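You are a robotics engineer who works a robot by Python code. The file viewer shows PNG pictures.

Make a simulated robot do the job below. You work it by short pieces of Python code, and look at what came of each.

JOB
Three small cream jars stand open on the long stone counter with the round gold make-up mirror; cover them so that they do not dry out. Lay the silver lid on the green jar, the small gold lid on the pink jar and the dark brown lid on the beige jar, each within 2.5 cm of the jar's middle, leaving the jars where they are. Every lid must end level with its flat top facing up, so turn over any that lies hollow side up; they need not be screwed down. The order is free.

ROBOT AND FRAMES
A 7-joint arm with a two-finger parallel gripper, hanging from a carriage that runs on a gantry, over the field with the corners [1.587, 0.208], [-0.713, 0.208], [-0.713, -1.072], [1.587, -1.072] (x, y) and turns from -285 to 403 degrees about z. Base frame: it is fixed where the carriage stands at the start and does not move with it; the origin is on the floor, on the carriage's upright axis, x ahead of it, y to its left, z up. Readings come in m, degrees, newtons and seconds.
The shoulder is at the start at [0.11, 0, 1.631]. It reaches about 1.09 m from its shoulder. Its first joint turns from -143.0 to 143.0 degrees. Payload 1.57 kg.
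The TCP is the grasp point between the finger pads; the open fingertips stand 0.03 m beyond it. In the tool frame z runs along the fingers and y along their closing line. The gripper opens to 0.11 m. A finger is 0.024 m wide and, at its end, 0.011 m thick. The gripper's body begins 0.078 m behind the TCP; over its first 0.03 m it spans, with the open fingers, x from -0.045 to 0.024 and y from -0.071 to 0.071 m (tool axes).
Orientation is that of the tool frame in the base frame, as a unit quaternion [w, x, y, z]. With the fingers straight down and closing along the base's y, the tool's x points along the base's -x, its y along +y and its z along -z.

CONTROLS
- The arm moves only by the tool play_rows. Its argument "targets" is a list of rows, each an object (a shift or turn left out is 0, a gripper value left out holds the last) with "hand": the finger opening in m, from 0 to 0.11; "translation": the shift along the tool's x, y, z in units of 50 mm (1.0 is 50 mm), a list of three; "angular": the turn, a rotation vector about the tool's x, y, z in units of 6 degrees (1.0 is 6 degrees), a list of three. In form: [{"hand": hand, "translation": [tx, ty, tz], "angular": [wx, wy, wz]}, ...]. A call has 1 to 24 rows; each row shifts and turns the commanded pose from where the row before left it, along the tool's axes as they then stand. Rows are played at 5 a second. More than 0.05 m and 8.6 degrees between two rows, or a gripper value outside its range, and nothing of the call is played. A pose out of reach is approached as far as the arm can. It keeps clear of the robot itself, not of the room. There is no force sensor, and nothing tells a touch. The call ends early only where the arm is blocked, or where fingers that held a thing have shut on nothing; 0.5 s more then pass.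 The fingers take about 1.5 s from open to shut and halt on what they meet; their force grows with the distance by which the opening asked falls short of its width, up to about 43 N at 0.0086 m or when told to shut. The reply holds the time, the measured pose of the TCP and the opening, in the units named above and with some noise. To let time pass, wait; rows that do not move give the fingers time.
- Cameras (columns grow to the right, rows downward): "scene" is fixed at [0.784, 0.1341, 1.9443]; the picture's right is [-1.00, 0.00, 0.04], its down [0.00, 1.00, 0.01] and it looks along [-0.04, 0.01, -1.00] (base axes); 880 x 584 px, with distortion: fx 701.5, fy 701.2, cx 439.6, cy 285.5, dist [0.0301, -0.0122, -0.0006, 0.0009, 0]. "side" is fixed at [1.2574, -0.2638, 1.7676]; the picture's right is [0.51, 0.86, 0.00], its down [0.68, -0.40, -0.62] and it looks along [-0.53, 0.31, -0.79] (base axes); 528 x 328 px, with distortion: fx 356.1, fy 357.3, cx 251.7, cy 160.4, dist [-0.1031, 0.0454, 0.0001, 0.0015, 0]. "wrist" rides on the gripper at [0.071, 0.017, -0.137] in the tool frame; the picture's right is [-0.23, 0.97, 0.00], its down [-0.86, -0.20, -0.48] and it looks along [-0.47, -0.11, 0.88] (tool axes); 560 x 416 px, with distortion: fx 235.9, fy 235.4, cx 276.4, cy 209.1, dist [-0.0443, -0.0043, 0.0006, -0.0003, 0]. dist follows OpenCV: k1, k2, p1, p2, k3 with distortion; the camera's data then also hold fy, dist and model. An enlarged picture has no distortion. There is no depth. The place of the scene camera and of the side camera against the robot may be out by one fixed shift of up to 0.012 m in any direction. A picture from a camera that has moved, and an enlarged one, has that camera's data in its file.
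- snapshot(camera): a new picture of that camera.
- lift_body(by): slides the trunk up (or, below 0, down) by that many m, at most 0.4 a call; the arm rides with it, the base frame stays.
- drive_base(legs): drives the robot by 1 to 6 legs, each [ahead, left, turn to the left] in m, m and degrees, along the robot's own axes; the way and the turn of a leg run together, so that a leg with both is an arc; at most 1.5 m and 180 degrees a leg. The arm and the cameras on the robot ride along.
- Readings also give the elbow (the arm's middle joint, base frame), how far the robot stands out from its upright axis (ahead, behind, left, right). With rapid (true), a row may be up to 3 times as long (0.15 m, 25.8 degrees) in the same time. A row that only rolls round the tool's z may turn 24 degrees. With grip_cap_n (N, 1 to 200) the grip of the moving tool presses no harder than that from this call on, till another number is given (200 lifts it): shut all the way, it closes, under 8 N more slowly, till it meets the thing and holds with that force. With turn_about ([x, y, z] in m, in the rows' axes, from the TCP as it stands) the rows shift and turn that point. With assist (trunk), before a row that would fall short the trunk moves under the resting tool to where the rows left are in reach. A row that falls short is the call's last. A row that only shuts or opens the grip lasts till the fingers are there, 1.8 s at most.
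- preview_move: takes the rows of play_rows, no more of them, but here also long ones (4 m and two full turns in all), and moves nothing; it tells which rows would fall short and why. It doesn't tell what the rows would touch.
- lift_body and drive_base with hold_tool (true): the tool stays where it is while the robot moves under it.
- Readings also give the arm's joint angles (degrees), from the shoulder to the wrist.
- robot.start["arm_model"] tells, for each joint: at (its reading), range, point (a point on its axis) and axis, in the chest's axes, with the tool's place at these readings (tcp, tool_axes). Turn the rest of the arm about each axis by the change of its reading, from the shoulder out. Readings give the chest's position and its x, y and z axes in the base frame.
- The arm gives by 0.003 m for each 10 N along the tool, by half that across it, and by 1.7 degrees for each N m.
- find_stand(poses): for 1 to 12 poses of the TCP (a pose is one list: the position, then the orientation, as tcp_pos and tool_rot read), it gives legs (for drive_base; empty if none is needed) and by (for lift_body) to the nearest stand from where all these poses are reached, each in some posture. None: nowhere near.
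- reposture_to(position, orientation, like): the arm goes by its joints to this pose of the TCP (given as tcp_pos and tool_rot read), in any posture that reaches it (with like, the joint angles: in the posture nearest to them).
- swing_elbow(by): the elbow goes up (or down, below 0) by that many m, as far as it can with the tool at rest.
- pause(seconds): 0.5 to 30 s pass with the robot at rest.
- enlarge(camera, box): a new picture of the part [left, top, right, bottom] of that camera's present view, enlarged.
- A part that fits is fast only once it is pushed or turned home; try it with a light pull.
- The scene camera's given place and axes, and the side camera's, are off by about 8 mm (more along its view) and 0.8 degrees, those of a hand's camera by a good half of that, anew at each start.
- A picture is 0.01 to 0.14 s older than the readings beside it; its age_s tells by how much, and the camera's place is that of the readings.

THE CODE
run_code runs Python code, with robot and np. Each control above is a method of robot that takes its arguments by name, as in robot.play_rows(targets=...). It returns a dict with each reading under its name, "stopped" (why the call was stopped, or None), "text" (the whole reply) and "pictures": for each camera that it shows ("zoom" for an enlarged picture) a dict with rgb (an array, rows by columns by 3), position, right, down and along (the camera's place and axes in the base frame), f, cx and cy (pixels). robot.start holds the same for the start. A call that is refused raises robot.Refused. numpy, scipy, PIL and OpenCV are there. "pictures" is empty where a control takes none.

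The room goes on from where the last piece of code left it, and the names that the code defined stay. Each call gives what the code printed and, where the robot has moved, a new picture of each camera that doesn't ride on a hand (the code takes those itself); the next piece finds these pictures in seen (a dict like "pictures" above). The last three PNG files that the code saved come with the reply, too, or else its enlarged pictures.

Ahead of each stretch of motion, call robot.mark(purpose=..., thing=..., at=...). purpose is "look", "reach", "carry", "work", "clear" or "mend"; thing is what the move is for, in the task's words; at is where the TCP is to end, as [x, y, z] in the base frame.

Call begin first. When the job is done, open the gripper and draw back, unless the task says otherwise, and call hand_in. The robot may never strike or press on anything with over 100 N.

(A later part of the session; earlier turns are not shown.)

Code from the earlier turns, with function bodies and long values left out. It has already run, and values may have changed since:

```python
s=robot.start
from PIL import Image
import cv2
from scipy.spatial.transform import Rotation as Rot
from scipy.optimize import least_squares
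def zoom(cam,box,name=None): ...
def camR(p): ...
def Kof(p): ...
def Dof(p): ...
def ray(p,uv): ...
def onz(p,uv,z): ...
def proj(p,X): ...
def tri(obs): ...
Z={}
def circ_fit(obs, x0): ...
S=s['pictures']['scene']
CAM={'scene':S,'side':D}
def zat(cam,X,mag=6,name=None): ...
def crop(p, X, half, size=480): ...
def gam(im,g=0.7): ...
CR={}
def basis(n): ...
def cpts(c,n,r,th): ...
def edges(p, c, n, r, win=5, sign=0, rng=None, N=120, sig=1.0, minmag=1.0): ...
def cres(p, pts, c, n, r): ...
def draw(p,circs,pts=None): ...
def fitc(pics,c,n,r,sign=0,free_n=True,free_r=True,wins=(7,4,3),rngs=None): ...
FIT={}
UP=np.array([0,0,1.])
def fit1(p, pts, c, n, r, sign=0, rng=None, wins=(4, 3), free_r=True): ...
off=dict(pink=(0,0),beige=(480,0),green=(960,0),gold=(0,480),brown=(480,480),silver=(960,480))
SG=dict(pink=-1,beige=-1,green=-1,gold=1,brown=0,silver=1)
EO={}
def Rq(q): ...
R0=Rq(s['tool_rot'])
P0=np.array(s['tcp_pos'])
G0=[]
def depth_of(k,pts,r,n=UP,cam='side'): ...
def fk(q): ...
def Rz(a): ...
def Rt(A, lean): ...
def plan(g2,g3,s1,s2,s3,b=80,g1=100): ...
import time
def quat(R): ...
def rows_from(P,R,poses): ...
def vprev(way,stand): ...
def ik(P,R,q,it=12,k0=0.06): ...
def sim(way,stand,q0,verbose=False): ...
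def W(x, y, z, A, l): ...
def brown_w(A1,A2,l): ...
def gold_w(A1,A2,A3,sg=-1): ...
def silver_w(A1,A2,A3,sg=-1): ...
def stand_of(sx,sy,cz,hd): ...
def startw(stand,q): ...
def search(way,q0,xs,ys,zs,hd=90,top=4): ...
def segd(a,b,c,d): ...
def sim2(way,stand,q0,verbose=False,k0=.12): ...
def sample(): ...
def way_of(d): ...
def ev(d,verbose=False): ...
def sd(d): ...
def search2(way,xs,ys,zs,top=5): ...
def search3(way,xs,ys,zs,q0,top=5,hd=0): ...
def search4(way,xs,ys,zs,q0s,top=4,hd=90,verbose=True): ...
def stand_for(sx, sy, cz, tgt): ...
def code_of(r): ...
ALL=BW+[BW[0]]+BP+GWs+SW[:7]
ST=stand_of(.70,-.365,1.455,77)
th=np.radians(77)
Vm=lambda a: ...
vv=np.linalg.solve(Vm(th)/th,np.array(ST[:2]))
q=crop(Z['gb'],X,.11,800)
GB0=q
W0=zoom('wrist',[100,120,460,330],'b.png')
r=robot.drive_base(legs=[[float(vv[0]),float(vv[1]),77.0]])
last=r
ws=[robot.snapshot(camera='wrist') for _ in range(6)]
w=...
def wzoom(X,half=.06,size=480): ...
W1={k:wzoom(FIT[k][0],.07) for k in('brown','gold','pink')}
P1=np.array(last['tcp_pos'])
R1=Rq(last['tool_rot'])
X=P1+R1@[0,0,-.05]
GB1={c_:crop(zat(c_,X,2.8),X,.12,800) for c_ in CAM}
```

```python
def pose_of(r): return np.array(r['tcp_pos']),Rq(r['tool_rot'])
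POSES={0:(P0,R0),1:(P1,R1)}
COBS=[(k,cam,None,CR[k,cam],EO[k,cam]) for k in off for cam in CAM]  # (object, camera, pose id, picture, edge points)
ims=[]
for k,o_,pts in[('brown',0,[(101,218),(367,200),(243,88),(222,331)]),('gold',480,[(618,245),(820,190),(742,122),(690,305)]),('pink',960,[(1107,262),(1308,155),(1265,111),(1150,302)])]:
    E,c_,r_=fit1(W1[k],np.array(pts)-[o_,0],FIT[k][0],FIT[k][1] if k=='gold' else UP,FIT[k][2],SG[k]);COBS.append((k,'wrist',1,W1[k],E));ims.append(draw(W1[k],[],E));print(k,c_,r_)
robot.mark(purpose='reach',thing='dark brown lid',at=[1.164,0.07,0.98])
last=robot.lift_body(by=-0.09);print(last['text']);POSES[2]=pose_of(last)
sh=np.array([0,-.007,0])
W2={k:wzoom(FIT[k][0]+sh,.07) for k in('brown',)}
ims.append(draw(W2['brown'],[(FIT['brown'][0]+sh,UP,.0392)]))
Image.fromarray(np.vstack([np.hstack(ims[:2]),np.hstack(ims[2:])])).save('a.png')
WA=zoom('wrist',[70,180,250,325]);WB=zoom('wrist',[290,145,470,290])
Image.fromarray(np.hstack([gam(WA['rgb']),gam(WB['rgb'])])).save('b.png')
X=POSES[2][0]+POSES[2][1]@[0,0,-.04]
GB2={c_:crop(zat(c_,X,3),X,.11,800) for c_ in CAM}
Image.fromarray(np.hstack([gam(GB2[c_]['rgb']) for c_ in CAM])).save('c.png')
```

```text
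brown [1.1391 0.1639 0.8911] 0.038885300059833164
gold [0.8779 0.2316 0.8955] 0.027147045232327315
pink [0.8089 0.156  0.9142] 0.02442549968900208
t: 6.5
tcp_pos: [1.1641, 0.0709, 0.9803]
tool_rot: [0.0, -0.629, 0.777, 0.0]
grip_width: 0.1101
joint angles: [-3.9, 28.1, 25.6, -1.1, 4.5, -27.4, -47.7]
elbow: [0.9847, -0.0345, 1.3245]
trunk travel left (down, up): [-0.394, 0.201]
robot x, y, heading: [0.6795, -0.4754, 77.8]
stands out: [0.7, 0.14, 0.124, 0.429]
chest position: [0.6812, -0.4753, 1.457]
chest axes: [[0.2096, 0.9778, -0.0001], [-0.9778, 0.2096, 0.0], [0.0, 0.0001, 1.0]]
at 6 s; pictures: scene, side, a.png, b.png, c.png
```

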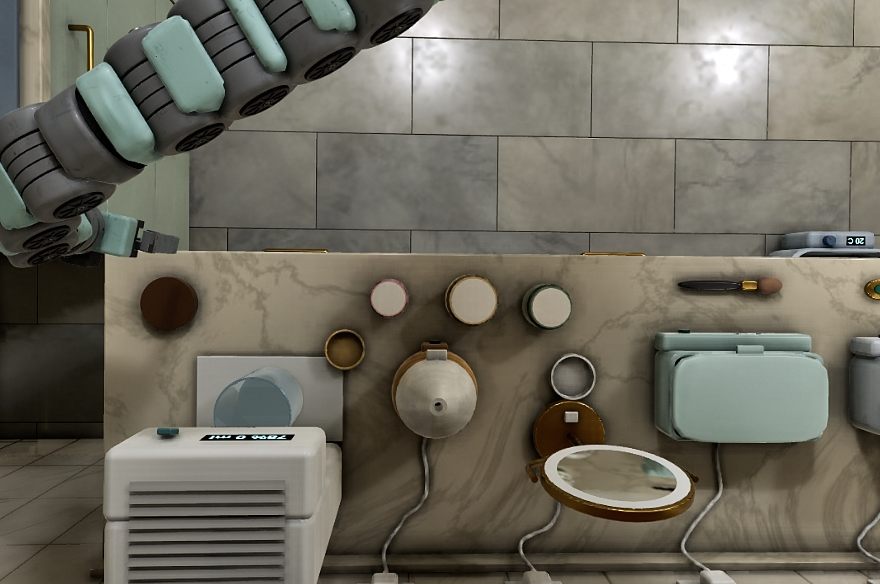

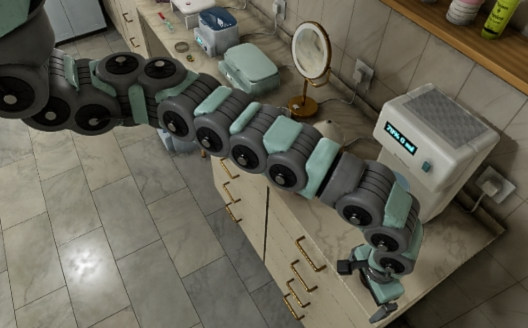

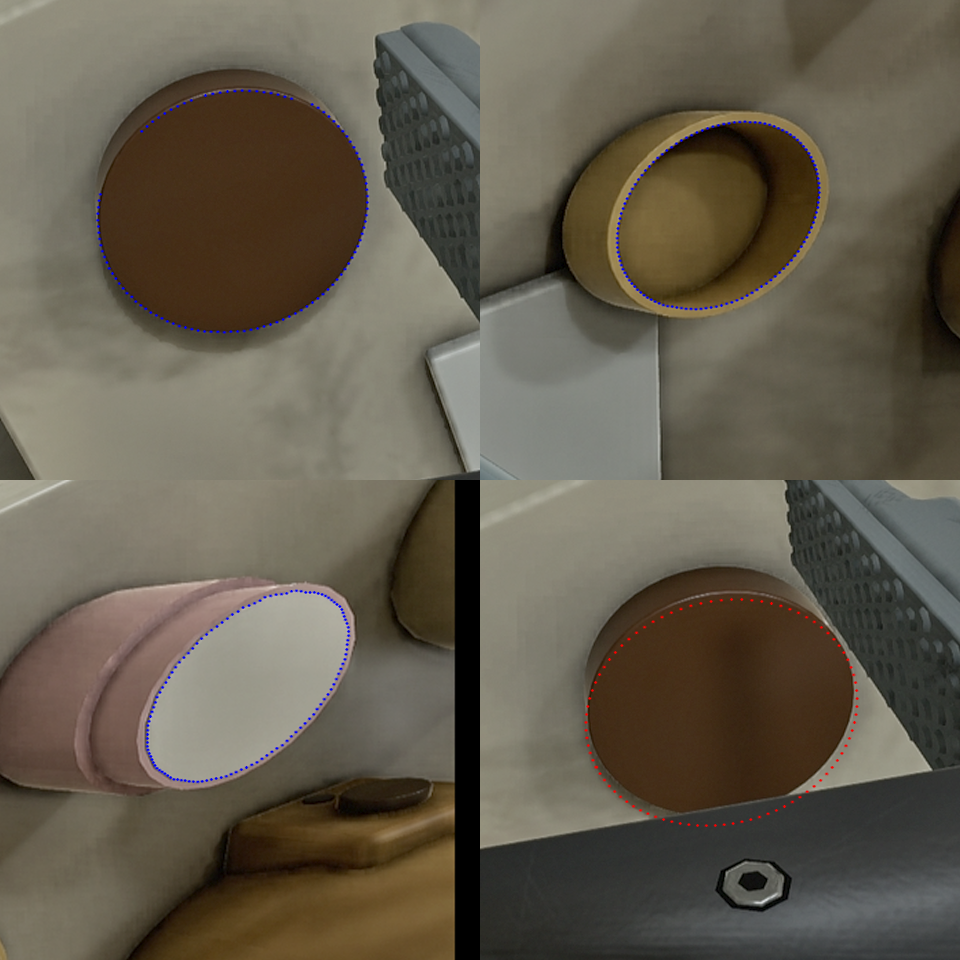

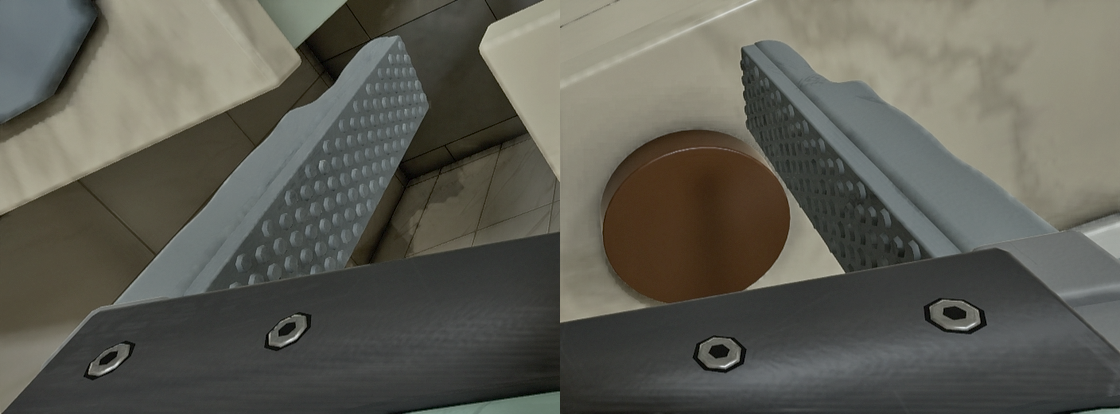

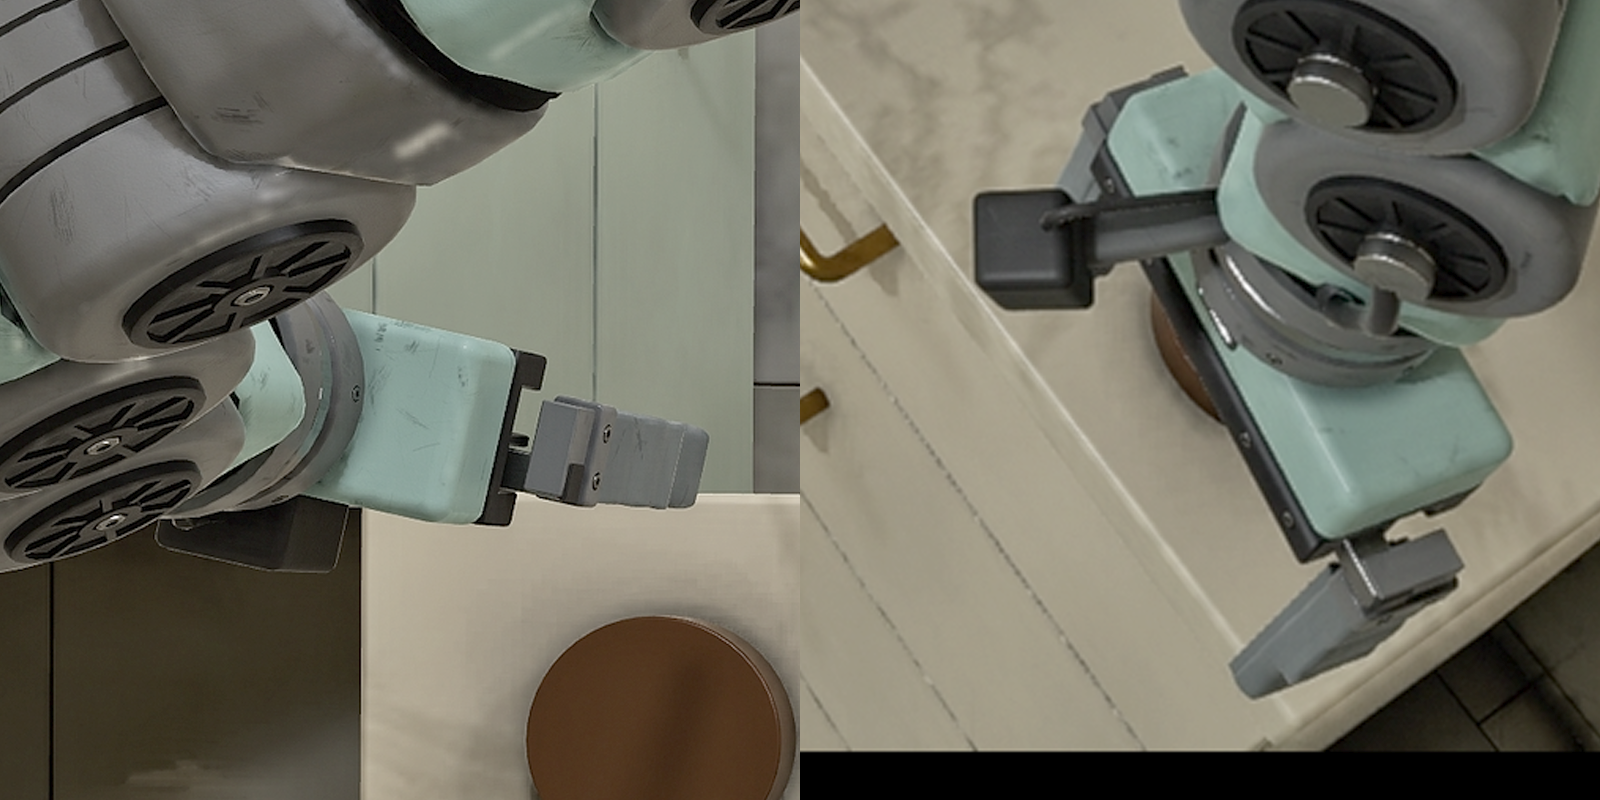

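```python
for i,p in((0,W0),(1,W1['brown']),(2,W2['brown'])):
    P,R=POSES[i];print(i,R.T@(p['position']-P),R.T@p['along'],R.T@p['right'],p['position'])
E,c_,r_=fit1(W2['brown'],np.array([(588,715),(854,690),(735,592),(620,785),(830,762)])-[480,480],FIT['brown'][0],UP,.039,0,rng=[(125,45)]);COBS.append(('brown','wrist',2,W2['brown'],E))
OPEN={0:.11,1:.11,2:.11}
# gripper points: (kind, sx, sy, camera, pose, picture, uv)
GOBS=[('so',1,-1,'wrist',2,WA,(109,360)),('si',1,-1,'wrist',2,WA,(287,330)),('si',1,1,'wrist',2,WB,(719-560,352)),('so',1,1,'wrist',2,WB,(955-560,314)),
('tip',1,-1,'wrist',2,WA,(399,37)),('tip',-1,-1,'wrist',2,WA,(428,106)),('tip',1,1,'wrist',2,WB,(742-560,47)),('tip',-1,1,'wrist',2,WB,(746-560,122)),
('so',-1,-1,'side',0,GB0,(322,561)),('si',-1,-1,'side',0,GB0,(400,531)),('si',-1,1,'side',0,GB0,(584,458)),('so',-1,1,'side',0,GB0,(657,429)),
('so',1,-1,'side',1,GB1['side'],(480,510)),('si',1,-1,'side',1,GB1['side'],(440,438)),('si',1,1,'side',1,GB1['side'],(347,275)),
('so',1,-1,'side',2,GB2['side'],(487,520)),('si',1,-1,'side',2,GB2['side'],(445,440)),('so',1,1,'side',2,GB2['side'],(308,186)),
('fs',1,1,'scene',1,GB1['scene'],(602,437)),('fs',-1,1,'scene',1,GB1['scene'],(592,480)),('fs',1,1,'scene',2,GB2['scene'],(607,433)),('fs',-1,1,'scene',2,GB2['scene'],(596,482)),
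('tipo',1,1,'scene',1,GB1['scene'],(707,438)),('tipo',-1,1,'scene',1,GB1['scene'],(692,502)),('tipo',1,1,'scene',2,GB2['scene'],(711,430)),('tipo',-1,1,'scene',2,GB2['scene'],(694,506)),
('tip',-1,-1,'side',0,G0[0],(372,312)),('tip',-1,1,'side',0,G0[1],(818-480,322))]
OBJS=list(off);RAD=dict(pink=.024,beige=.032,green=.028,gold=.0268,brown=.039,silver=.0311)
def rv(v): return cv2.Rodrigues(np.array(v,float))[0]
def corr(p,cam,cal,pose=None,dp=None):
    q=dict(p);v=cal[cam];M=camR(p);pos=np.array(p['position'],float)
    if cam=='wrist':
        P,R=pose;M=R@rv(v[3:])@R.T@M;pos=pos+R@v[:3]
        if dp is not None: D_=rv(dp[3:]);M=D_@M;pos=P+dp[:3]+D_@(pos-P)
    else: M=rv(v[3:])@M;pos=pos+v[:3]+cal['shift']
    q['position']=pos;q['right'],q['down'],q['along']=M.T;return q
def gpt(kind,sx,sy,g,op):
    if kind=='so': return np.array([sx*(.0245+g[0]),sy*(.047+g[1]),-.085+g[3]])
    if kind=='si': return np.array([sx*(.0245+g[0]),sy*(.026+g[2]),-.085+g[3]])
    if kind=='fs': return np.array([sx*(.007+g[4]),sy*(op/2+.016+g[5]),-.07+g[6]])
    if kind=='tip': return np.array([sx*(.0115+g[7]),sy*(op/2+.0005+g[8]),.03+g[9]])
    if kind=='tipo': return np.array([sx*(.0115+g[10]),sy*(op/2+.0105+g[11]),.029+g[12]])
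GS=np.array([1,10,10,10,5,3,10,1,.7,.5,1,1,1.5])
HELD={}  # name -> (initial centre and normal in the tool frame, radius)
def unpack(v):
    v=v*1e-3;cal=dict(scene=v[0:6],side=v[6:12],wrist=v[12:18],shift=v[18:21],g=v[21:34]);i=34;ob={}
    for k in OBJS: ob[k]=[FIT[k][0]+v[i:i+3],UP,RAD[k]+v[i+3]];i+=4
    n=FIT['gold'][1]+np.r_[v[i:i+2]*10,0];ob['gold'][1]=n/np.linalg.norm(n);i+=2;dp={}
    for k in POSES: dp[k]=v[i:i+6];i+=6
    hd={}
    for k,(c0,n0,r0) in HELD.items():
        e1,e2,_=basis(n0);n=n0+10*(e1*v[i+3]+e2*v[i+4]);hd[k]=[c0+v[i:i+3],n/np.linalg.norm(n),r0+v[i+5]];i+=6
    return cal,ob,dp,hd
def truepose(i,dp): return POSES[i][0]+dp[i][:3],rv(dp[i][3:])@POSES[i][1]
PSIG=np.array([.6,.6,.6,2,2,2])
def bres(v,parts=False):
    cal,ob,dp,hd=unpack(v);out=[]
    for k,cam,i,p,E in COBS:
        q=corr(p,cam,cal,POSES.get(i),dp.get(i))
        if k in hd: P,R=truepose(i,dp);o=(P+R@hd[k][0],R@hd[k][1],hd[k][2])
        else: o=ob[k]
        out.append(cres(q,E[::4],*o)*1e3/.3)
    for kind,sx,sy,cam,i,p,uv in GOBS:
        q=corr(p,cam,cal,POSES[i],dp[i]);P,R=truepose(i,dp);X=P+R@gpt(kind,sx,sy,cal['g'],OPEN[i])
        out.append((proj(q,X)[0]-uv)*np.dot(X-q['position'],q['along'])/q['f']*1e3/(.6 if kind[:3]=='tip' and cam!='wrist' else .25))
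    pr=[v[0:3]/6,v[3:6]/10,v[6:9]/6,v[9:12]/10,v[12:15]/3,v[15:18]/6,v[18:21]/6,v[21:34]/GS]+[dp[k]*1e3/PSIG for k in dp]+[np.r_[(hd[k][0]-HELD[k][0])/.01,(hd[k][1]-HELD[k][1])/.05,(hd[k][2]-HELD[k][2])/.0005] for k in hd]
    if parts: return out
    return np.concatenate(out+pr)
def BA(verbose=True):
    global CAL,OB,DP,HD,BV
    n=60+6*len(POSES)+6*len(HELD);v0=np.zeros(n)
    if 'BV' in globals(): v0[:60]=BV[:60]
    R=least_squares(bres,v0,loss='soft_l1',f_scale=1.5,diff_step=None,max_nfev=25,x_scale='jac');BV=R.x
    CAL,OB,DP,HD=unpack(R.x);sg=np.sqrt(np.diag(np.linalg.pinv(R.jac.T@R.jac)))
    if verbose:
        for k in CAL: print(k,(CAL[k]*1e3).round(1))
        for j,k in enumerate(OBJS): print(k,OB[k][0],OB[k][1],round(OB[k][2],4),'sd',sg[34+4*j:37+4*j].round(1))
        for k in list(DP)[-4:]: print('pose',k,(DP[k]*1e3).round(1))
        for k in HD: print(k,HD[k])
        print('rms',[round(float(np.sqrt(np.mean(x**2))),1) for x in bres(R.x,True)])
t0=time.time();BA();print(time.time()-t0)
```

```text
0 [ 0.0718  0.017  -0.1371] [-0.4644 -0.1082  0.879 ] [-0.228   0.9737 -0.0005] [ 0.5628 -0.3412  1.2076]
1 [ 0.0722  0.016  -0.1367] [-0.4646 -0.11    0.8787] [-0.2283  0.9737  0.0012] [1.1335 0.0024 1.2073]
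2 [ 0.0727  0.0166 -0.1375] [-0.4654 -0.1104  0.8782] [-0.2288  0.9735  0.0011] [1.1327 0.0033 1.1178]
scene [-0.6 -4.2  3.   6.8  5.8  9.3]
side [ 0.9 -2.  -1.1 -1.3  0.8  0.3]
wrist [-4.6  3.   4.1  6.3 11.9 -0.2]
shift [ 0.3 -7.6  1.8]
g [-0.8 -0.9 -0.7 -2.9 -0.4 -0.4  0.7 -0.3  0.7 -0.1 -0.2  0.3  0.3]
pink [0.8075 0.1572 0.9074] [0. 0. 1.] 0.0244 sd [0.7 0.8 1.3]
beige [0.6824 0.159  0.9173] [0. 0. 1.] 0.0325 sd [0.8 0.9 1.4]
green [0.5672 0.1682 0.9221] [0. 0. 1.] 0.0285 sd [1.1 1.  1.5]
gold [0.8736 0.2352 0.8842] [-0.0444 -0.1943  0.9799] 0.0273 sd [0.6 0.9 1.3]
brown [1.138  0.1686 0.8777] [0. 0. 1.] 0.0399 sd [0.6 0.7 1.2]
silver [0.5231 0.2775 0.879 ] [0. 0. 1.] 0.0317 sd [1.1 1.3 1.6]
pose 0 [-0.1  0.3 -0.2  1.3  0.4  0.3]
pose 1 [-0.1  0.3  0.3 -1.   0.7  0.8]
pose 2 [ 0.2 -0.6 -0.2 -1.3 -0.5  0.2]
rms [0.3, 0.4, 0.4, 0.4, 0.3, 0.3, 0.2, 0.2, 0.5, 0.6, 0.5, 0.3, 1.1, 0.2, 0.4, 1.2, 0.4, 0.5, 0.1, 0.5, 0.2, 1.6, 1.3, 2.9, 0.3, 0.5, 0.2, 0.5, 0.8, 0.4, 1.0, 0.2, 0.4, 0.3, 0.4, 0.5, 0.1, 0.6, 0.3, 0.6, 0.5, 0.3, 0.8, 0.5]
19.33432412147522
at 6 s; pictures: none, as the robot has not moved
```

```python
from scipy.interpolate import PchipInterpolator
wp_=[(POSES[i],p) for i,p in((0,W0),(1,W1['brown']),(2,W2['brown']))]
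MP=np.mean([R.T@(p['position']-P) for (P,R),p in wp_],0);MR=Rot.from_matrix([R.T@camR(p) for (P,R),p in wp_]).mean().as_matrix()
def fuse(pose,p):
    Rc=camR(p)@MR.T;R=Rot.from_matrix([pose[1],Rc]).mean().as_matrix();return (pose[0]+np.array(p['position'])-R@MP)/2,R
for i,(ps_,p) in enumerate(wp_): POSES[i]=fuse(ps_,p)
def corr(p,cam,cal=None,pose=None,dp=None):
    cal=cal or CAL;q=dict(p);v=cal[cam]
    if cam=='wrist':
        P,R=pose
        if dp is not None: P=P+dp[:3];R=rv(dp[3:])@R
        M=R@rv(v[3:])@MR;pos=P+R@(MP+v[:3])
    else: M=rv(v[3:])@camR(CAM[cam]);pos=np.array(CAM[cam]['position'])+v[:3]+cal['shift']
    q['position']=pos;q['right'],q['down'],q['along']=M.T;return q
CMD=[np.array([*((POSES[1][0]+POSES[2][0])/2)[:2],.9805]),Rt(77.9,0)];CUR=[77.9,0.]
def path(way,gz=.018,vmax=.035,wmax=7.5,nmin=3,hand=None):
    # way: waypoints (x,y,z,A,lean) of the point gz beyond the TCP; smooth curve with soft start and stop
    pts=np.array([[*(CMD[0]+CMD[1][:,2]*gz),*CUR]]+[list(w_) for w_ in way],float)
    d=np.diff(pts,axis=0);L=np.r_[0,np.cumsum(np.maximum(np.maximum(np.linalg.norm(d[:,:3],axis=1)/vmax,np.linalg.norm(d[:,3:],axis=1)/wmax),1e-6)**.8)]
    f=PchipInterpolator(L,pts);u=np.linspace(0,L[-1],400);d=np.diff(f(u),axis=0)
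    S_=np.r_[0,np.cumsum(np.maximum(np.linalg.norm(d[:,:3],axis=1)/vmax,np.linalg.norm(d[:,3:],axis=1)/wmax)+1e-9)]
    n=nmin
    while True:
        k=np.arange(n);v=np.minimum(1,np.minimum(k+.7,n-k-.5)/2.5)
        if v.sum()>=S_[-1]: break
        n+=1
    ws_=f(np.interp(np.cumsum(v)/v.sum()*S_[-1],S_,u));out=[]
    for j,w_ in enumerate(ws_):
        R=Rt(*w_[3:]);h=hand((j+1)/n) if callable(hand) else hand
        out.append((w_[:3]-R[:,2]*gz,R,h,w_))
    return out
def preview(ps_): return robot.preview_move(targets=rows_from(*CMD,ps_))['text']
def show_state(r):
    P,R=pose_of(r);print('t',r['t'],'stopped',r['stopped'],'tcp',P,'err mm',((P-CMD[0])*1e3).round(1),'deg',np.degrees(Rot.from_matrix(R@CMD[1].T).as_rotvec()).round(2),'grip',r['grip_width'],'\n  q',r['joint angles'],'elbow',r['elbow'],'chest z',r['chest position'][2],{k:v for k,v in r.items() if k not in s and k!='pictures'})
def play(ps_,**kw):
    global last
    assert len(ps_)<=24,len(ps_)
    t=preview(ps_);assert t.startswith('every row'),t
    last=robot.play_rows(targets=rows_from(*CMD,ps_),**kw);CMD[:]=[ps_[-1][0],ps_[-1][1]];CUR[:]=list(ps_[-1][3][3:]);show_state(last)
    assert last['stopped'] is None,last['text']
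def go(purpose,thing,way,cap=None,**kw):
    ps_=path(way,**kw);robot.mark(purpose=purpose,thing=thing,at=[round(float(x),4) for x in ps_[-1][0]]);play(ps_,**({} if cap is None else dict(grip_cap_n=cap)))
def grip(w_,**kw):
    global last
    last=robot.play_rows(targets=[dict(hand=float(w_))],**kw);show_state(last)
def newpose():
    i=max(POSES)+1;p=robot.snapshot(camera='wrist')['pictures']['wrist'];POSES[i]=fuse(pose_of(last),p);OPEN[i]=last['grip_width'];CMDS[i]=tuple(CMD);return i
CMDS={}
def view(cam,X,half=.055,size=480,i=None):
    # enlarged, calibrated crop about a point in the base frame
    pose=POSES[max(POSES) if i is None else i]
    p=corr(s['pictures'][cam],cam,CAL,pose);H,W_=p['rgb'].shape[:2];u,v=proj(p,X)[0];d=np.dot(np.array(X)-p['position'],p['along'])
    h=max(half*p['f']/d*1.08,H/14);w_=h*W_/H
    box=[int(max(0,u-w_)),int(max(0,v-h)),int(min(W_,u+w_)),int(min(H,v+h))]
    return crop(corr(zoom(cam,box),cam,CAL,pose),X,half,size)
def save(nm,ims,ncol=3):
    ims=list(ims)
    while len(ims)%ncol and len(ims)>ncol: ims.append(np.zeros_like(ims[0]))
    Image.fromarray(np.vstack([np.hstack(ims[j:j+ncol]) for j in range(0,len(ims),ncol)])).save(nm)
go('reach','dark brown lid',[(1.138,.155,.92,90,-45)],hand=.10)
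i3=newpose()
X=CMD[0]+CMD[1]@[0,0,-.02]
V3={c_:view(c_,X,.11,800) for c_ in CAM}
def gdraw(p,i,im=None):
    im=gam(p['rgb']).copy() if im is None else im;P,R=POSES[i]
    for kind in('so','si','fs','tip'):
        for sx in(-1,1):
            for sy in(-1,1):
                q=proj(p,P+R@gpt(kind,sx,sy,CAL['g'],OPEN[i]))[0]
                if np.abs(q).max()<3000: cv2.circle(im,tuple(np.round(q*16).astype(int)),20,(255,0,0) if sx<0 else (0,200,255),-1,cv2.LINE_AA,4)
    return im
save('a.png',[gdraw(V3[c_],i3) for c_ in CAM],2)
W3=view('wrist',OB['brown'][0],.08,700);save('b.png',[gdraw(W3,i3,draw(W3,[OB['brown']]))],1)
```

```text
t 8.7 stopped None tcp [1.1382 0.1424 0.9335] err mm [0.2 0.1 0.8] deg [0.08 0.09 0.21] grip 0.1003 
  q [-0.2, 30.8, 32.3, -12.5, 61.6, -16.2, -122.7] elbow [1.0144, -0.106, 1.2951] chest z 1.4543 {"joints allow a turn about the tool's z of": [300.0, -60.0]}
at 9 s; pictures: scene, side, a.png, b.png
```

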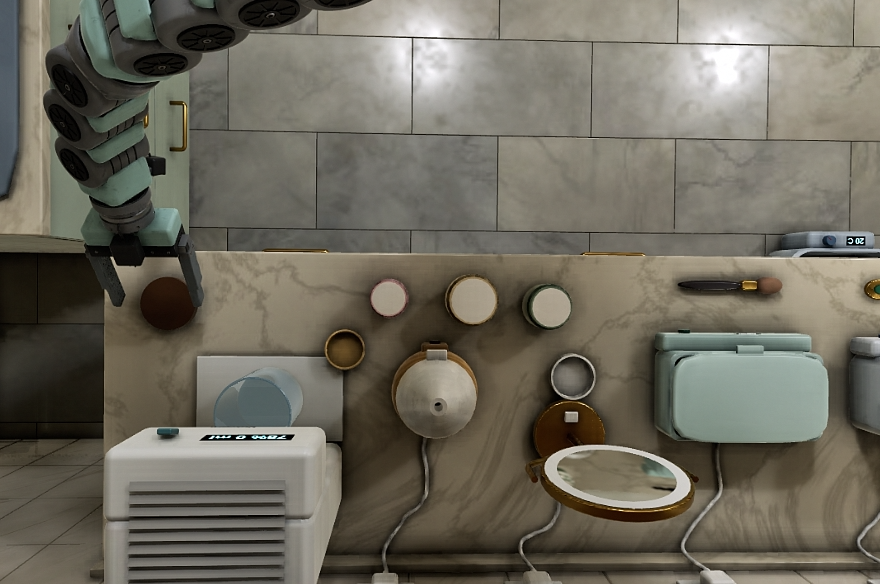

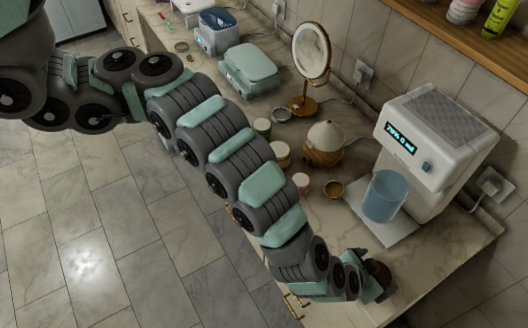

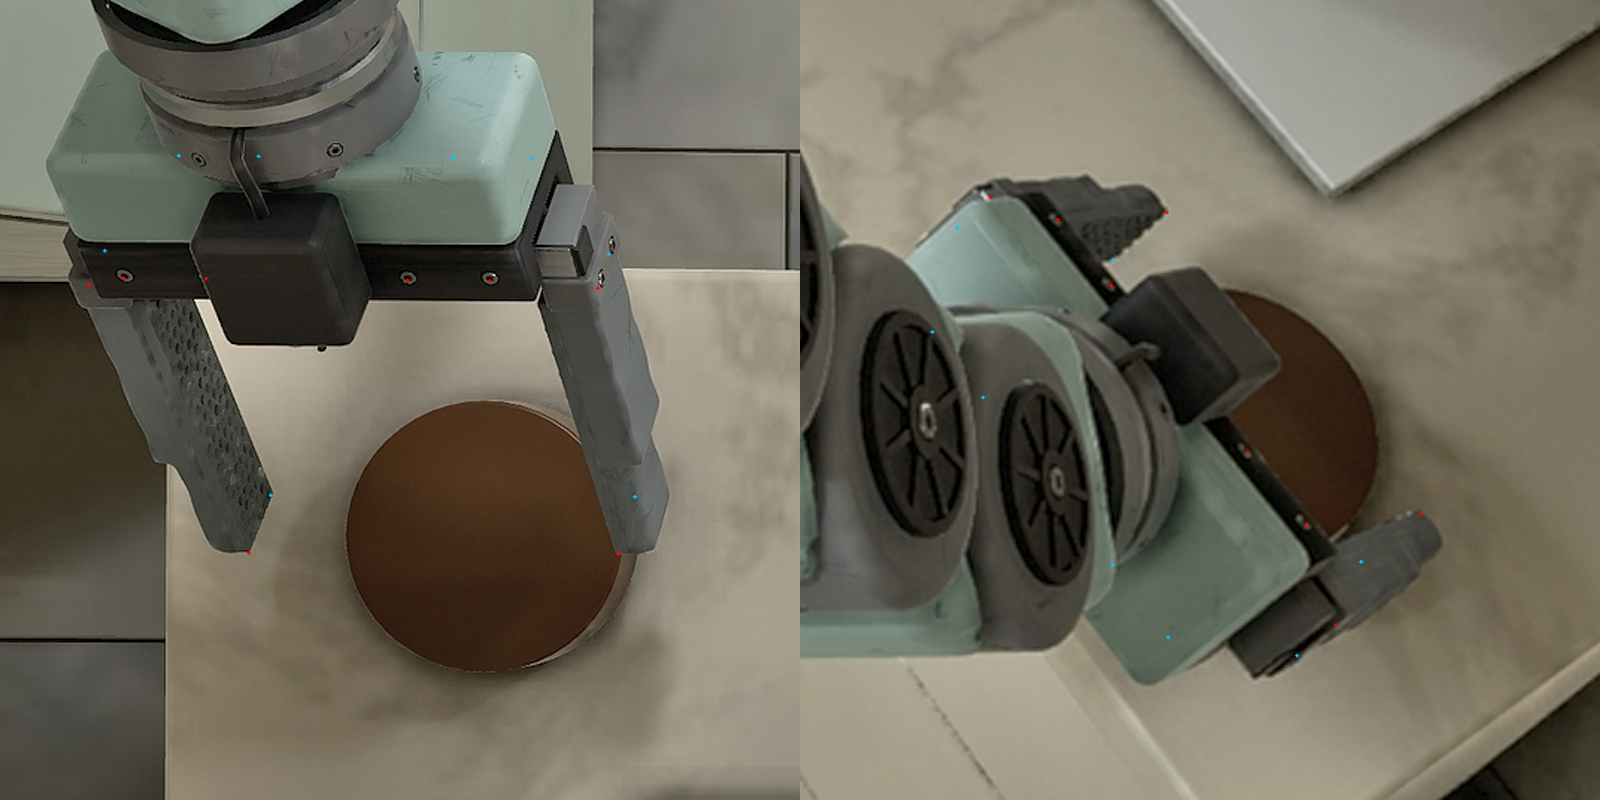

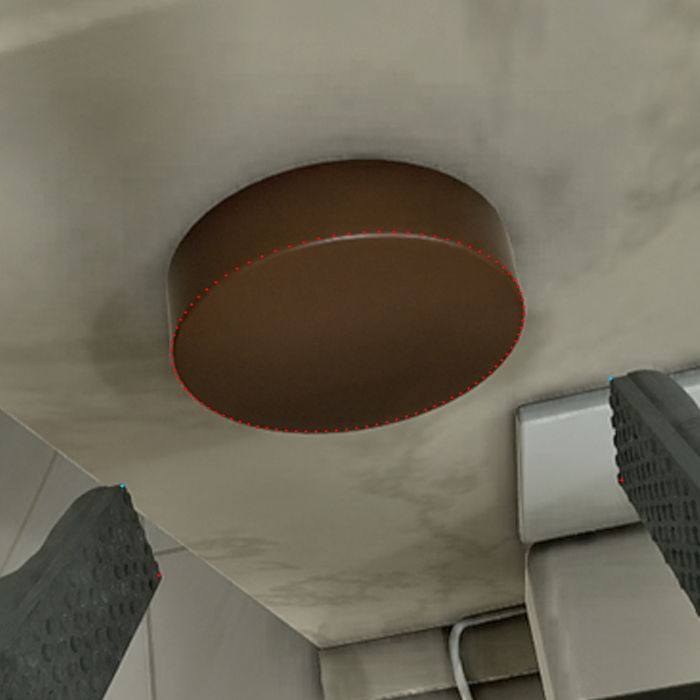

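```python
GOBS+=[('so',-1,-1,'scene',i3,V3['scene'],(124,275)),('si',-1,1,'scene',i3,V3['scene'],(407,277)),('so',-1,1,'scene',i3,V3['scene'],(489,278)),
('fs',1,1,'scene',i3,V3['scene'],(612,244)),('fs',-1,1,'scene',i3,V3['scene'],(601,279)),
('so',-1,1,'side',i3,V3['side'],(256,219)),('si',-1,1,'side',i3,V3['side'],(308,284)),('si',-1,-1,'side',i3,V3['side'],(443,450)),('so',-1,-1,'side',i3,V3['side'],(502,522)),
('tip',1,-1,'wrist',i3,W3,(123,486)),('tip',-1,-1,'wrist',i3,W3,(158,579)),('tip',1,1,'wrist',i3,W3,(612,378))]
E=edges(W3,*OB['brown'],win=5,sign=1,rng=[(350,175)]);COBS.append(('brown','wrist',i3,W3,E))
BA()
def recorr(p,cam,i): return corr(p,cam,CAL,POSES.get(i),DP.get(i))
q=recorr(W3,'wrist',i3);c_,n_,r_=OB['brown']
Eb=edges(q,c_-UP*.017,UP,r_,8,1,rng=[(200,330)])
R=least_squares(lambda v:cres(q,Eb,c_-UP*v[0]*1e-3,UP,r_)*1e3,[17.],loss='soft_l1',f_scale=.2);print('brown h',R.x,np.abs(R.fun).mean(),'counter',c_[2]-R.x[0]*1e-3)
print('edge',onz(corr(S,'scene'),[(105,251),(300,253),(440,254),(620,256)],.861))
```

```text
scene [-1.4 -3.8  3.   6.6  4.9  9.2]
side [ 1.4 -2.3 -1.1 -0.9  0.9  0.3]
wrist [-4.3  3.1  3.6  7.2 12.4  0.5]
shift [ 0.  -7.5  1.8]
g [-0.7 -1.1 -0.8 -3.1 -0.3  0.9 -1.9 -0.2  0.8 -0.3 -0.2  0.5  0.5]
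pink [0.8075 0.1575 0.9074] [0. 0. 1.] 0.0244 sd [0.6 0.7 0.9]
beige [0.6823 0.1593 0.9172] [0. 0. 1.] 0.0325 sd [0.7 0.8 1. ]
green [0.5671 0.1685 0.9221] [0. 0. 1.] 0.0285 sd [0.9 0.9 1.1]
gold [0.8735 0.2355 0.8841] [-0.0453 -0.1945  0.9798] 0.0273 sd [0.5 0.7 0.9]
brown [1.1381 0.1688 0.8776] [0. 0. 1.] 0.0399 sd [0.4 0.6 0.7]
silver [0.5231 0.2777 0.8792] [0. 0. 1.] 0.0317 sd [1.  1.1 1.2]
pose 0 [-0.   0.1 -0.1  1.1  0.5  0.3]
pose 1 [-0.1  0.6  0.2 -0.5 -0.1  0.8]
pose 2 [ 0.3 -0.2 -0.2 -0.5  0.7  0.6]
pose 3 [-0.2 -0.4  0.1 -1.2 -1.7 -1.7]
rms [0.3, 0.4, 0.4, 0.4, 0.3, 0.4, 0.3, 0.3, 0.5, 0.6, 0.5, 0.3, 1.0, 0.2, 0.4, 1.2, 0.2, 0.4, 0.5, 0.0, 0.4, 0.2, 0.6, 0.6, 4.1, 0.2, 0.4, 0.1, 0.2, 0.9, 0.6, 1.5, 0.3, 0.5, 0.5, 0.3, 0.9, 0.1, 0.5, 0.3, 0.7, 0.5, 0.3, 1.0, 0.6, 0.2, 0.3, 0.4, 0.3, 0.3, 0.7, 0.2, 1.1, 0.8, 0.2, 1.9, 0.5]
brown h [17.8738] 0.038793378892392504 counter 0.8597598398185166
edge [[1.2358 0.091  0.861 ]
 [0.9448 0.0905 0.861 ]
 [0.7295 0.0897 0.861 ]
 [0.4471 0.0899 0.861 ]]
at 9 s; pictures: none, as the robot has not moved
```

```python
ZC=.860
go('reach','dark brown lid',[(1.138,.169,.8795,90,-45)],vmax=.02)
grip(0,grip_cap_n=14)
i4=newpose()
V4={c_:view(c_,OB['brown'][0],.07,520) for c_ in('scene','wrist','side')}
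save('a.png',[gdraw(V4[c_],i4,draw(V4[c_],[OB['brown']])) for c_ in V4])
```

```text
t 10.2 stopped None tcp [1.1376 0.1569 0.892 ] err mm [-0.4  0.6 -0.2] deg [0.   0.16 0.24] grip 0.1003 
  q [2.0, 26.7, 26.6, -10.0, 72.9, -17.0, -118.7] elbow [1.0091, -0.0942, 1.2439] chest z 1.4544 {"joints allow a turn about the tool's z of": [310.0, -110.0]}
t 12.4 stopped None tcp [1.1386 0.1563 0.8918] err mm [ 0.6  0.  -0.4] deg [-0.03  0.19  0.17] grip 0.0794 
  q [2.0, 26.6, 26.6, -9.9, 73.0, -17.0, -118.7] elbow [1.0048, -0.0958, 1.2436] chest z 1.4544 {"joints allow a turn about the tool's z of": [310.0, -110.0]}
at 12 s; pictures: scene, side, a.png
```

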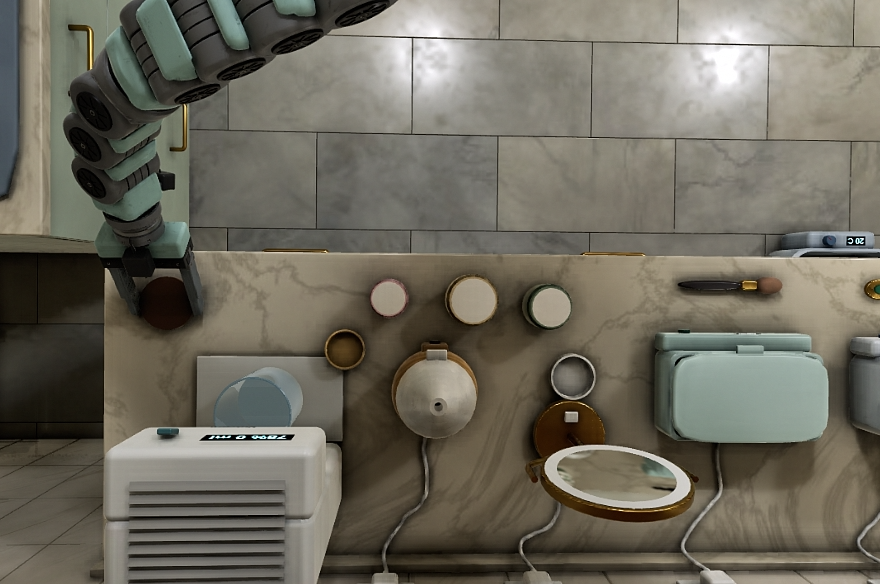

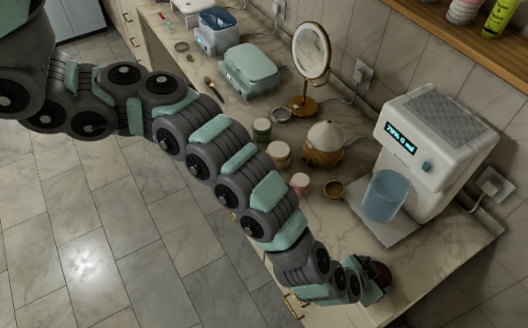

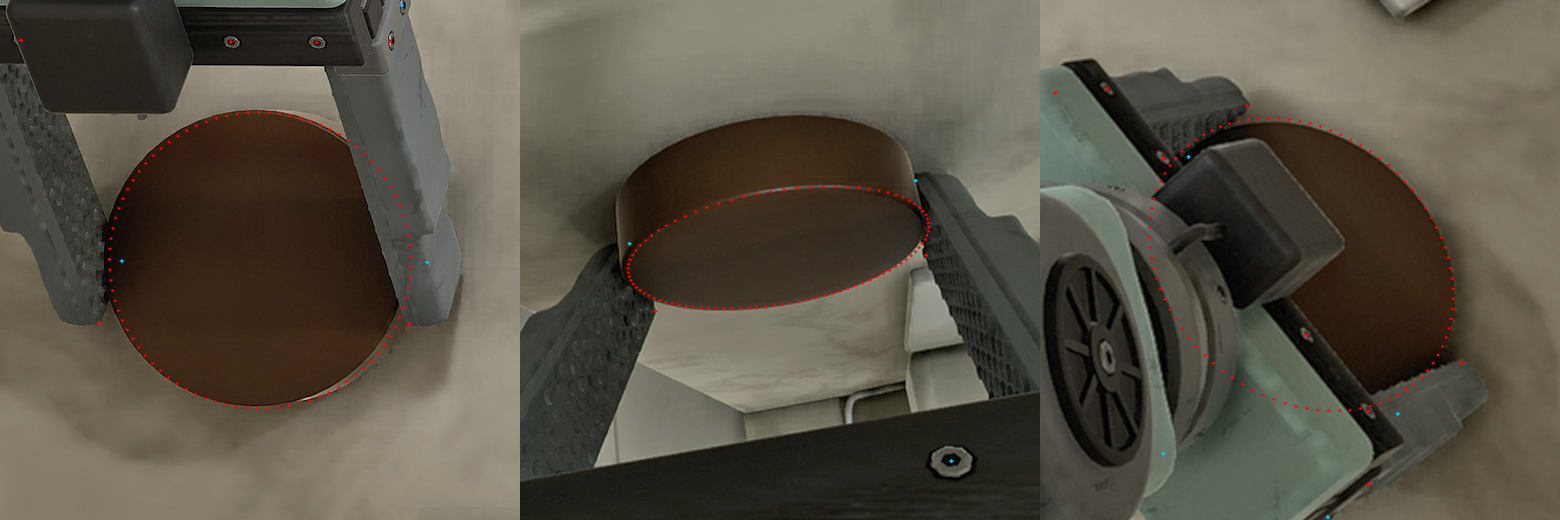

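```python
go('carry','dark brown lid',[(1.11,.165,.925,90,-45),(.95,.16,.958,90,-45),(.76,.1595,.96,90,-45),(.6815,.1595,.945,90,-45)],vmax=.04)
i5=newpose()
def tool_pt(Xw,pose): return pose[1].T@(np.array(Xw)-pose[0])
cb=tool_pt([1.1392,.1686,.8776],CMDS[i4]);nb=CMDS[i4][1].T@UP
X=CMD[0]+CMD[1]@cb
V5={c_:view(c_,X-[0,0,.015],.075,640) for c_ in('scene','wrist','side')}
save('a.png',[gdraw(V5[c_],i5,draw(V5[c_],[(X,UP,.04),OB['beige']])) for c_ in V5])
```

```text
t 18.4 stopped None tcp [0.6807 0.1483 0.9571] err mm [-0.8  1.5 -0.6] deg [ 0.08 -0.    0.  ] grip 0.0793 
  q [-20.1, -1.7, 21.4, 33.4, 21.8, -26.5, 35.4] elbow [0.7981, -0.2199, 1.091] chest z 1.4558 {"joints allow a turn about the tool's z of": [220.0, -220.0]}
at 18 s; pictures: scene, side, a.png
```

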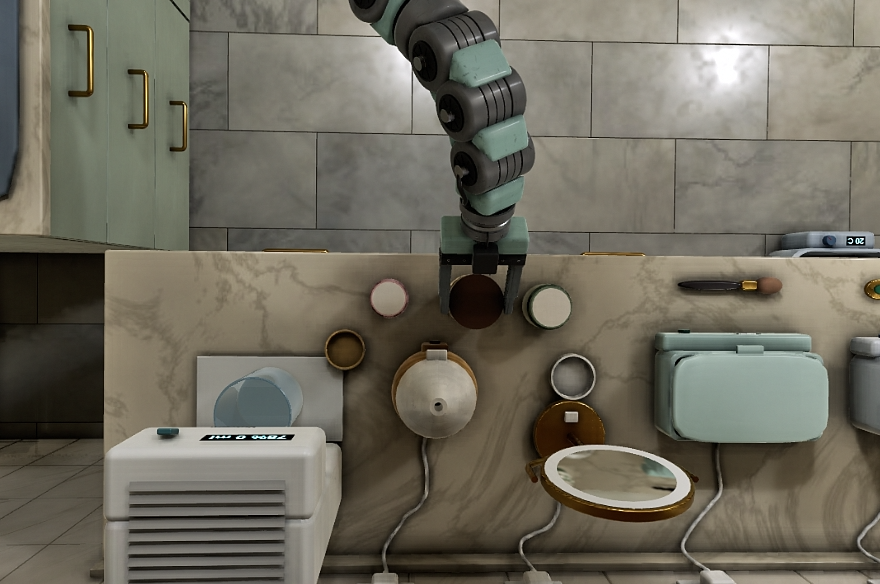

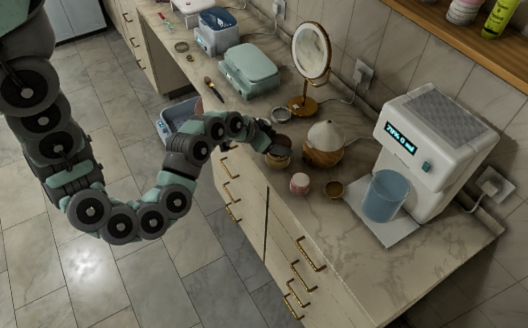

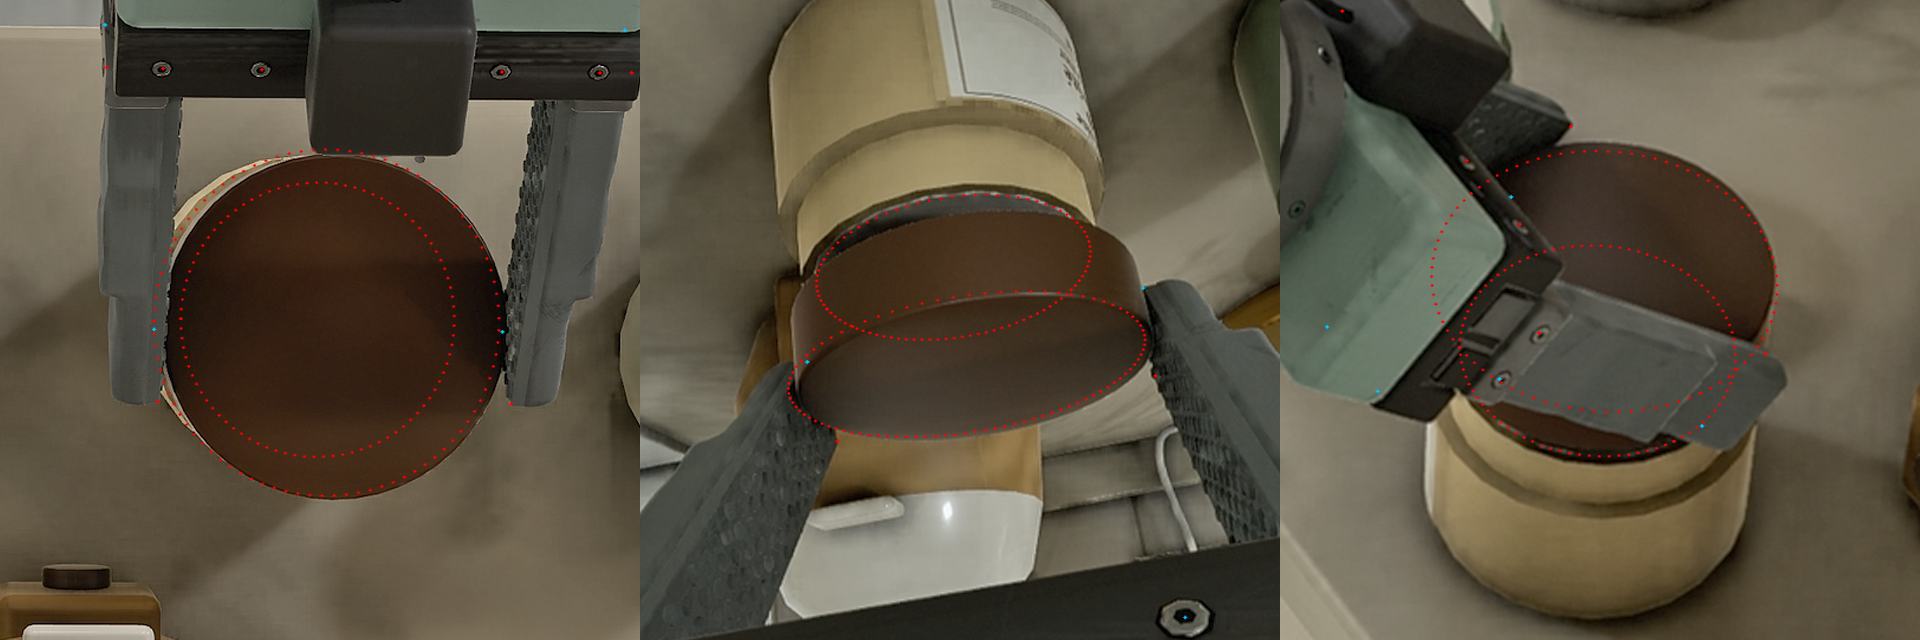

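```python
GOBS+=[('so',-1,-1,'scene',i5,V5['scene'],(161,69)),('si',-1,-1,'scene',i5,V5['scene'],(260,70)),('si',-1,1,'scene',i5,V5['scene'],(499,72)),('so',-1,1,'scene',i5,V5['scene'],(598,73)),
('fs',-1,-1,'side',i5,V5['side'],(261,334)),('fs',1,-1,'side',i5,V5['side'],(222,379)),('si',-1,-1,'side',i5,V5['side'],(187,161)),('so',-1,-1,'side',i5,V5['side'],(240,224)),
('si',-1,1,'scene',i4,V4['scene'],(231,42)),('so',-1,1,'scene',i4,V4['scene'],(316,42))]
ims=[]
for k in('pink','green'):
    p=view('wrist',OB[k][0],.06,480);E=edges(p,*OB[k],win=6,sign=-1);ims.append(draw(p,[OB[k]],E));V5[k]=p
def fitcyl(obs,c,n,r,wins=(9,4,3),free_n=True,free_r=False):
    # obs: (picture, axial offset, radial offset, sign, ranges)
    c=np.array(c,float);n=np.array(n,float)
    for win in wins:
        E=[edges(p,c+n*a,n,r+dr,win,sg,rg) for p,a,dr,sg,rg in obs];e1,e2,n0=basis(n)
        def un(v):
            nn=n0+(e1*v[3]+e2*v[4])*free_n*20;return c+v[:3],nn/np.linalg.norm(nn),r+v[5]*free_r
        def f(v):
            c2,n2,r2=un(v*1e-3);return np.concatenate([cres(o[0],e,c2+n2*o[1],n2,r2+o[2])*1e3 for o,e in zip(obs,E)]+[v*1e-2])
        R=least_squares(f,np.zeros(6),loss='soft_l1',f_scale=.1);c,n,r=un(R.x*1e-3)
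    ims={}
    for o,e in zip(obs,E):
        ims.setdefault(id(o[0]),[o[0],[],[]]);ims[id(o[0])][1].append((c+n*o[1],n,r+o[2]));ims[id(o[0])][2]+=list(e)
    print('fit',c,n,round(r,4),'med res',np.median(np.abs(R.fun)).round(3),[len(e) for e in E])
    return c,n,r,[draw(*v) for v in ims.values()]
save('b.png',ims)
BA()
V={c_:recorr(V5[c_],c_,i5) for c_ in('scene','wrist','side')}
c5,n5,_,ims=fitcyl([(V['scene'],-.0005,0,1,[(30,130),(290,345)]),(V['wrist'],-.0005,0,1,[(30,110)]),(V['wrist'],-.018,0,0,[(215,335)]),(V['side'],-.0005,0,1,[(260,10)])],X+[-.001,.001,0],UP,.0399,free_r=True)
save('a.png',ims);print('lid - jar',(c5-OB['beige'][0])*1e3)
```

```text
scene [-1.7 -3.8  3.1  6.7  4.6  9.1]
side [ 1.6 -2.4 -1.1 -0.8  1.   0.2]
wrist [-4.3  3.1  3.7  7.2 12.4  0.5]
shift [-0.1 -7.6  1.8]
g [-0.7 -1.1 -0.8 -3.  -0.4  1.  -1.7 -0.2  0.8 -0.3 -0.2  0.6  0.5]
pink [0.8074 0.1576 0.9072] [0. 0. 1.] 0.0244 sd [0.4 0.5 0.7]
beige [0.6821 0.1594 0.917 ] [0. 0. 1.] 0.0325 sd [0.5 0.6 0.7]
green [0.567  0.1686 0.922 ] [0. 0. 1.] 0.0285 sd [0.6 0.7 0.8]
gold [0.8735 0.2356 0.8839] [-0.0452 -0.1946  0.9798] 0.0273 sd [0.4 0.6 0.7]
brown [1.1381 0.1689 0.8775] [0. 0. 1.] 0.0399 sd [0.4 0.5 0.7]
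silver [0.523  0.2779 0.8791] [0. 0. 1.] 0.0317 sd [0.7 0.8 0.9]
pose 2 [ 0.3 -0.2 -0.2 -0.4  0.8  0.5]
pose 3 [-0.2 -0.5  0.1 -1.5 -1.8 -1.4]
pose 4 [-0.1  0.  -0.  -0.  -0.1  0. ]
pose 5 [ 0.2  0.2 -0.1  0.2 -0.2  0.5]
rms [0.3, 0.4, 0.4, 0.4, 0.3, 0.4, 0.3, 0.3, 0.5, 0.6, 0.5, 0.3, 1.0, 0.2, 0.4, 1.2, 0.2, 0.4, 0.5, 0.0, 0.4, 0.2, 0.6, 0.6, 4.1, 0.2, 0.4, 0.1, 0.1, 1.0, 0.6, 1.5, 0.3, 0.4, 0.5, 0.2, 0.7, 0.0, 0.6, 0.3, 0.7, 0.5, 0.3, 0.9, 0.5, 0.2, 0.2, 0.3, 0.6, 0.2, 0.8, 0.1, 1.0, 0.7, 0.2, 1.9, 0.5, 0.1, 0.2, 0.4, 0.1, 0.4, 0.5, 0.3, 0.4, 0.3, 0.3]
fit [0.6808 0.16   0.9443] [ 0.009  -0.0087  0.9999] 0.0399 med res 0.066 [52, 12, 28, 36]
lid - jar [-1.2856  0.5834 27.2579]
at 18 s; pictures: b.png, a.png
```

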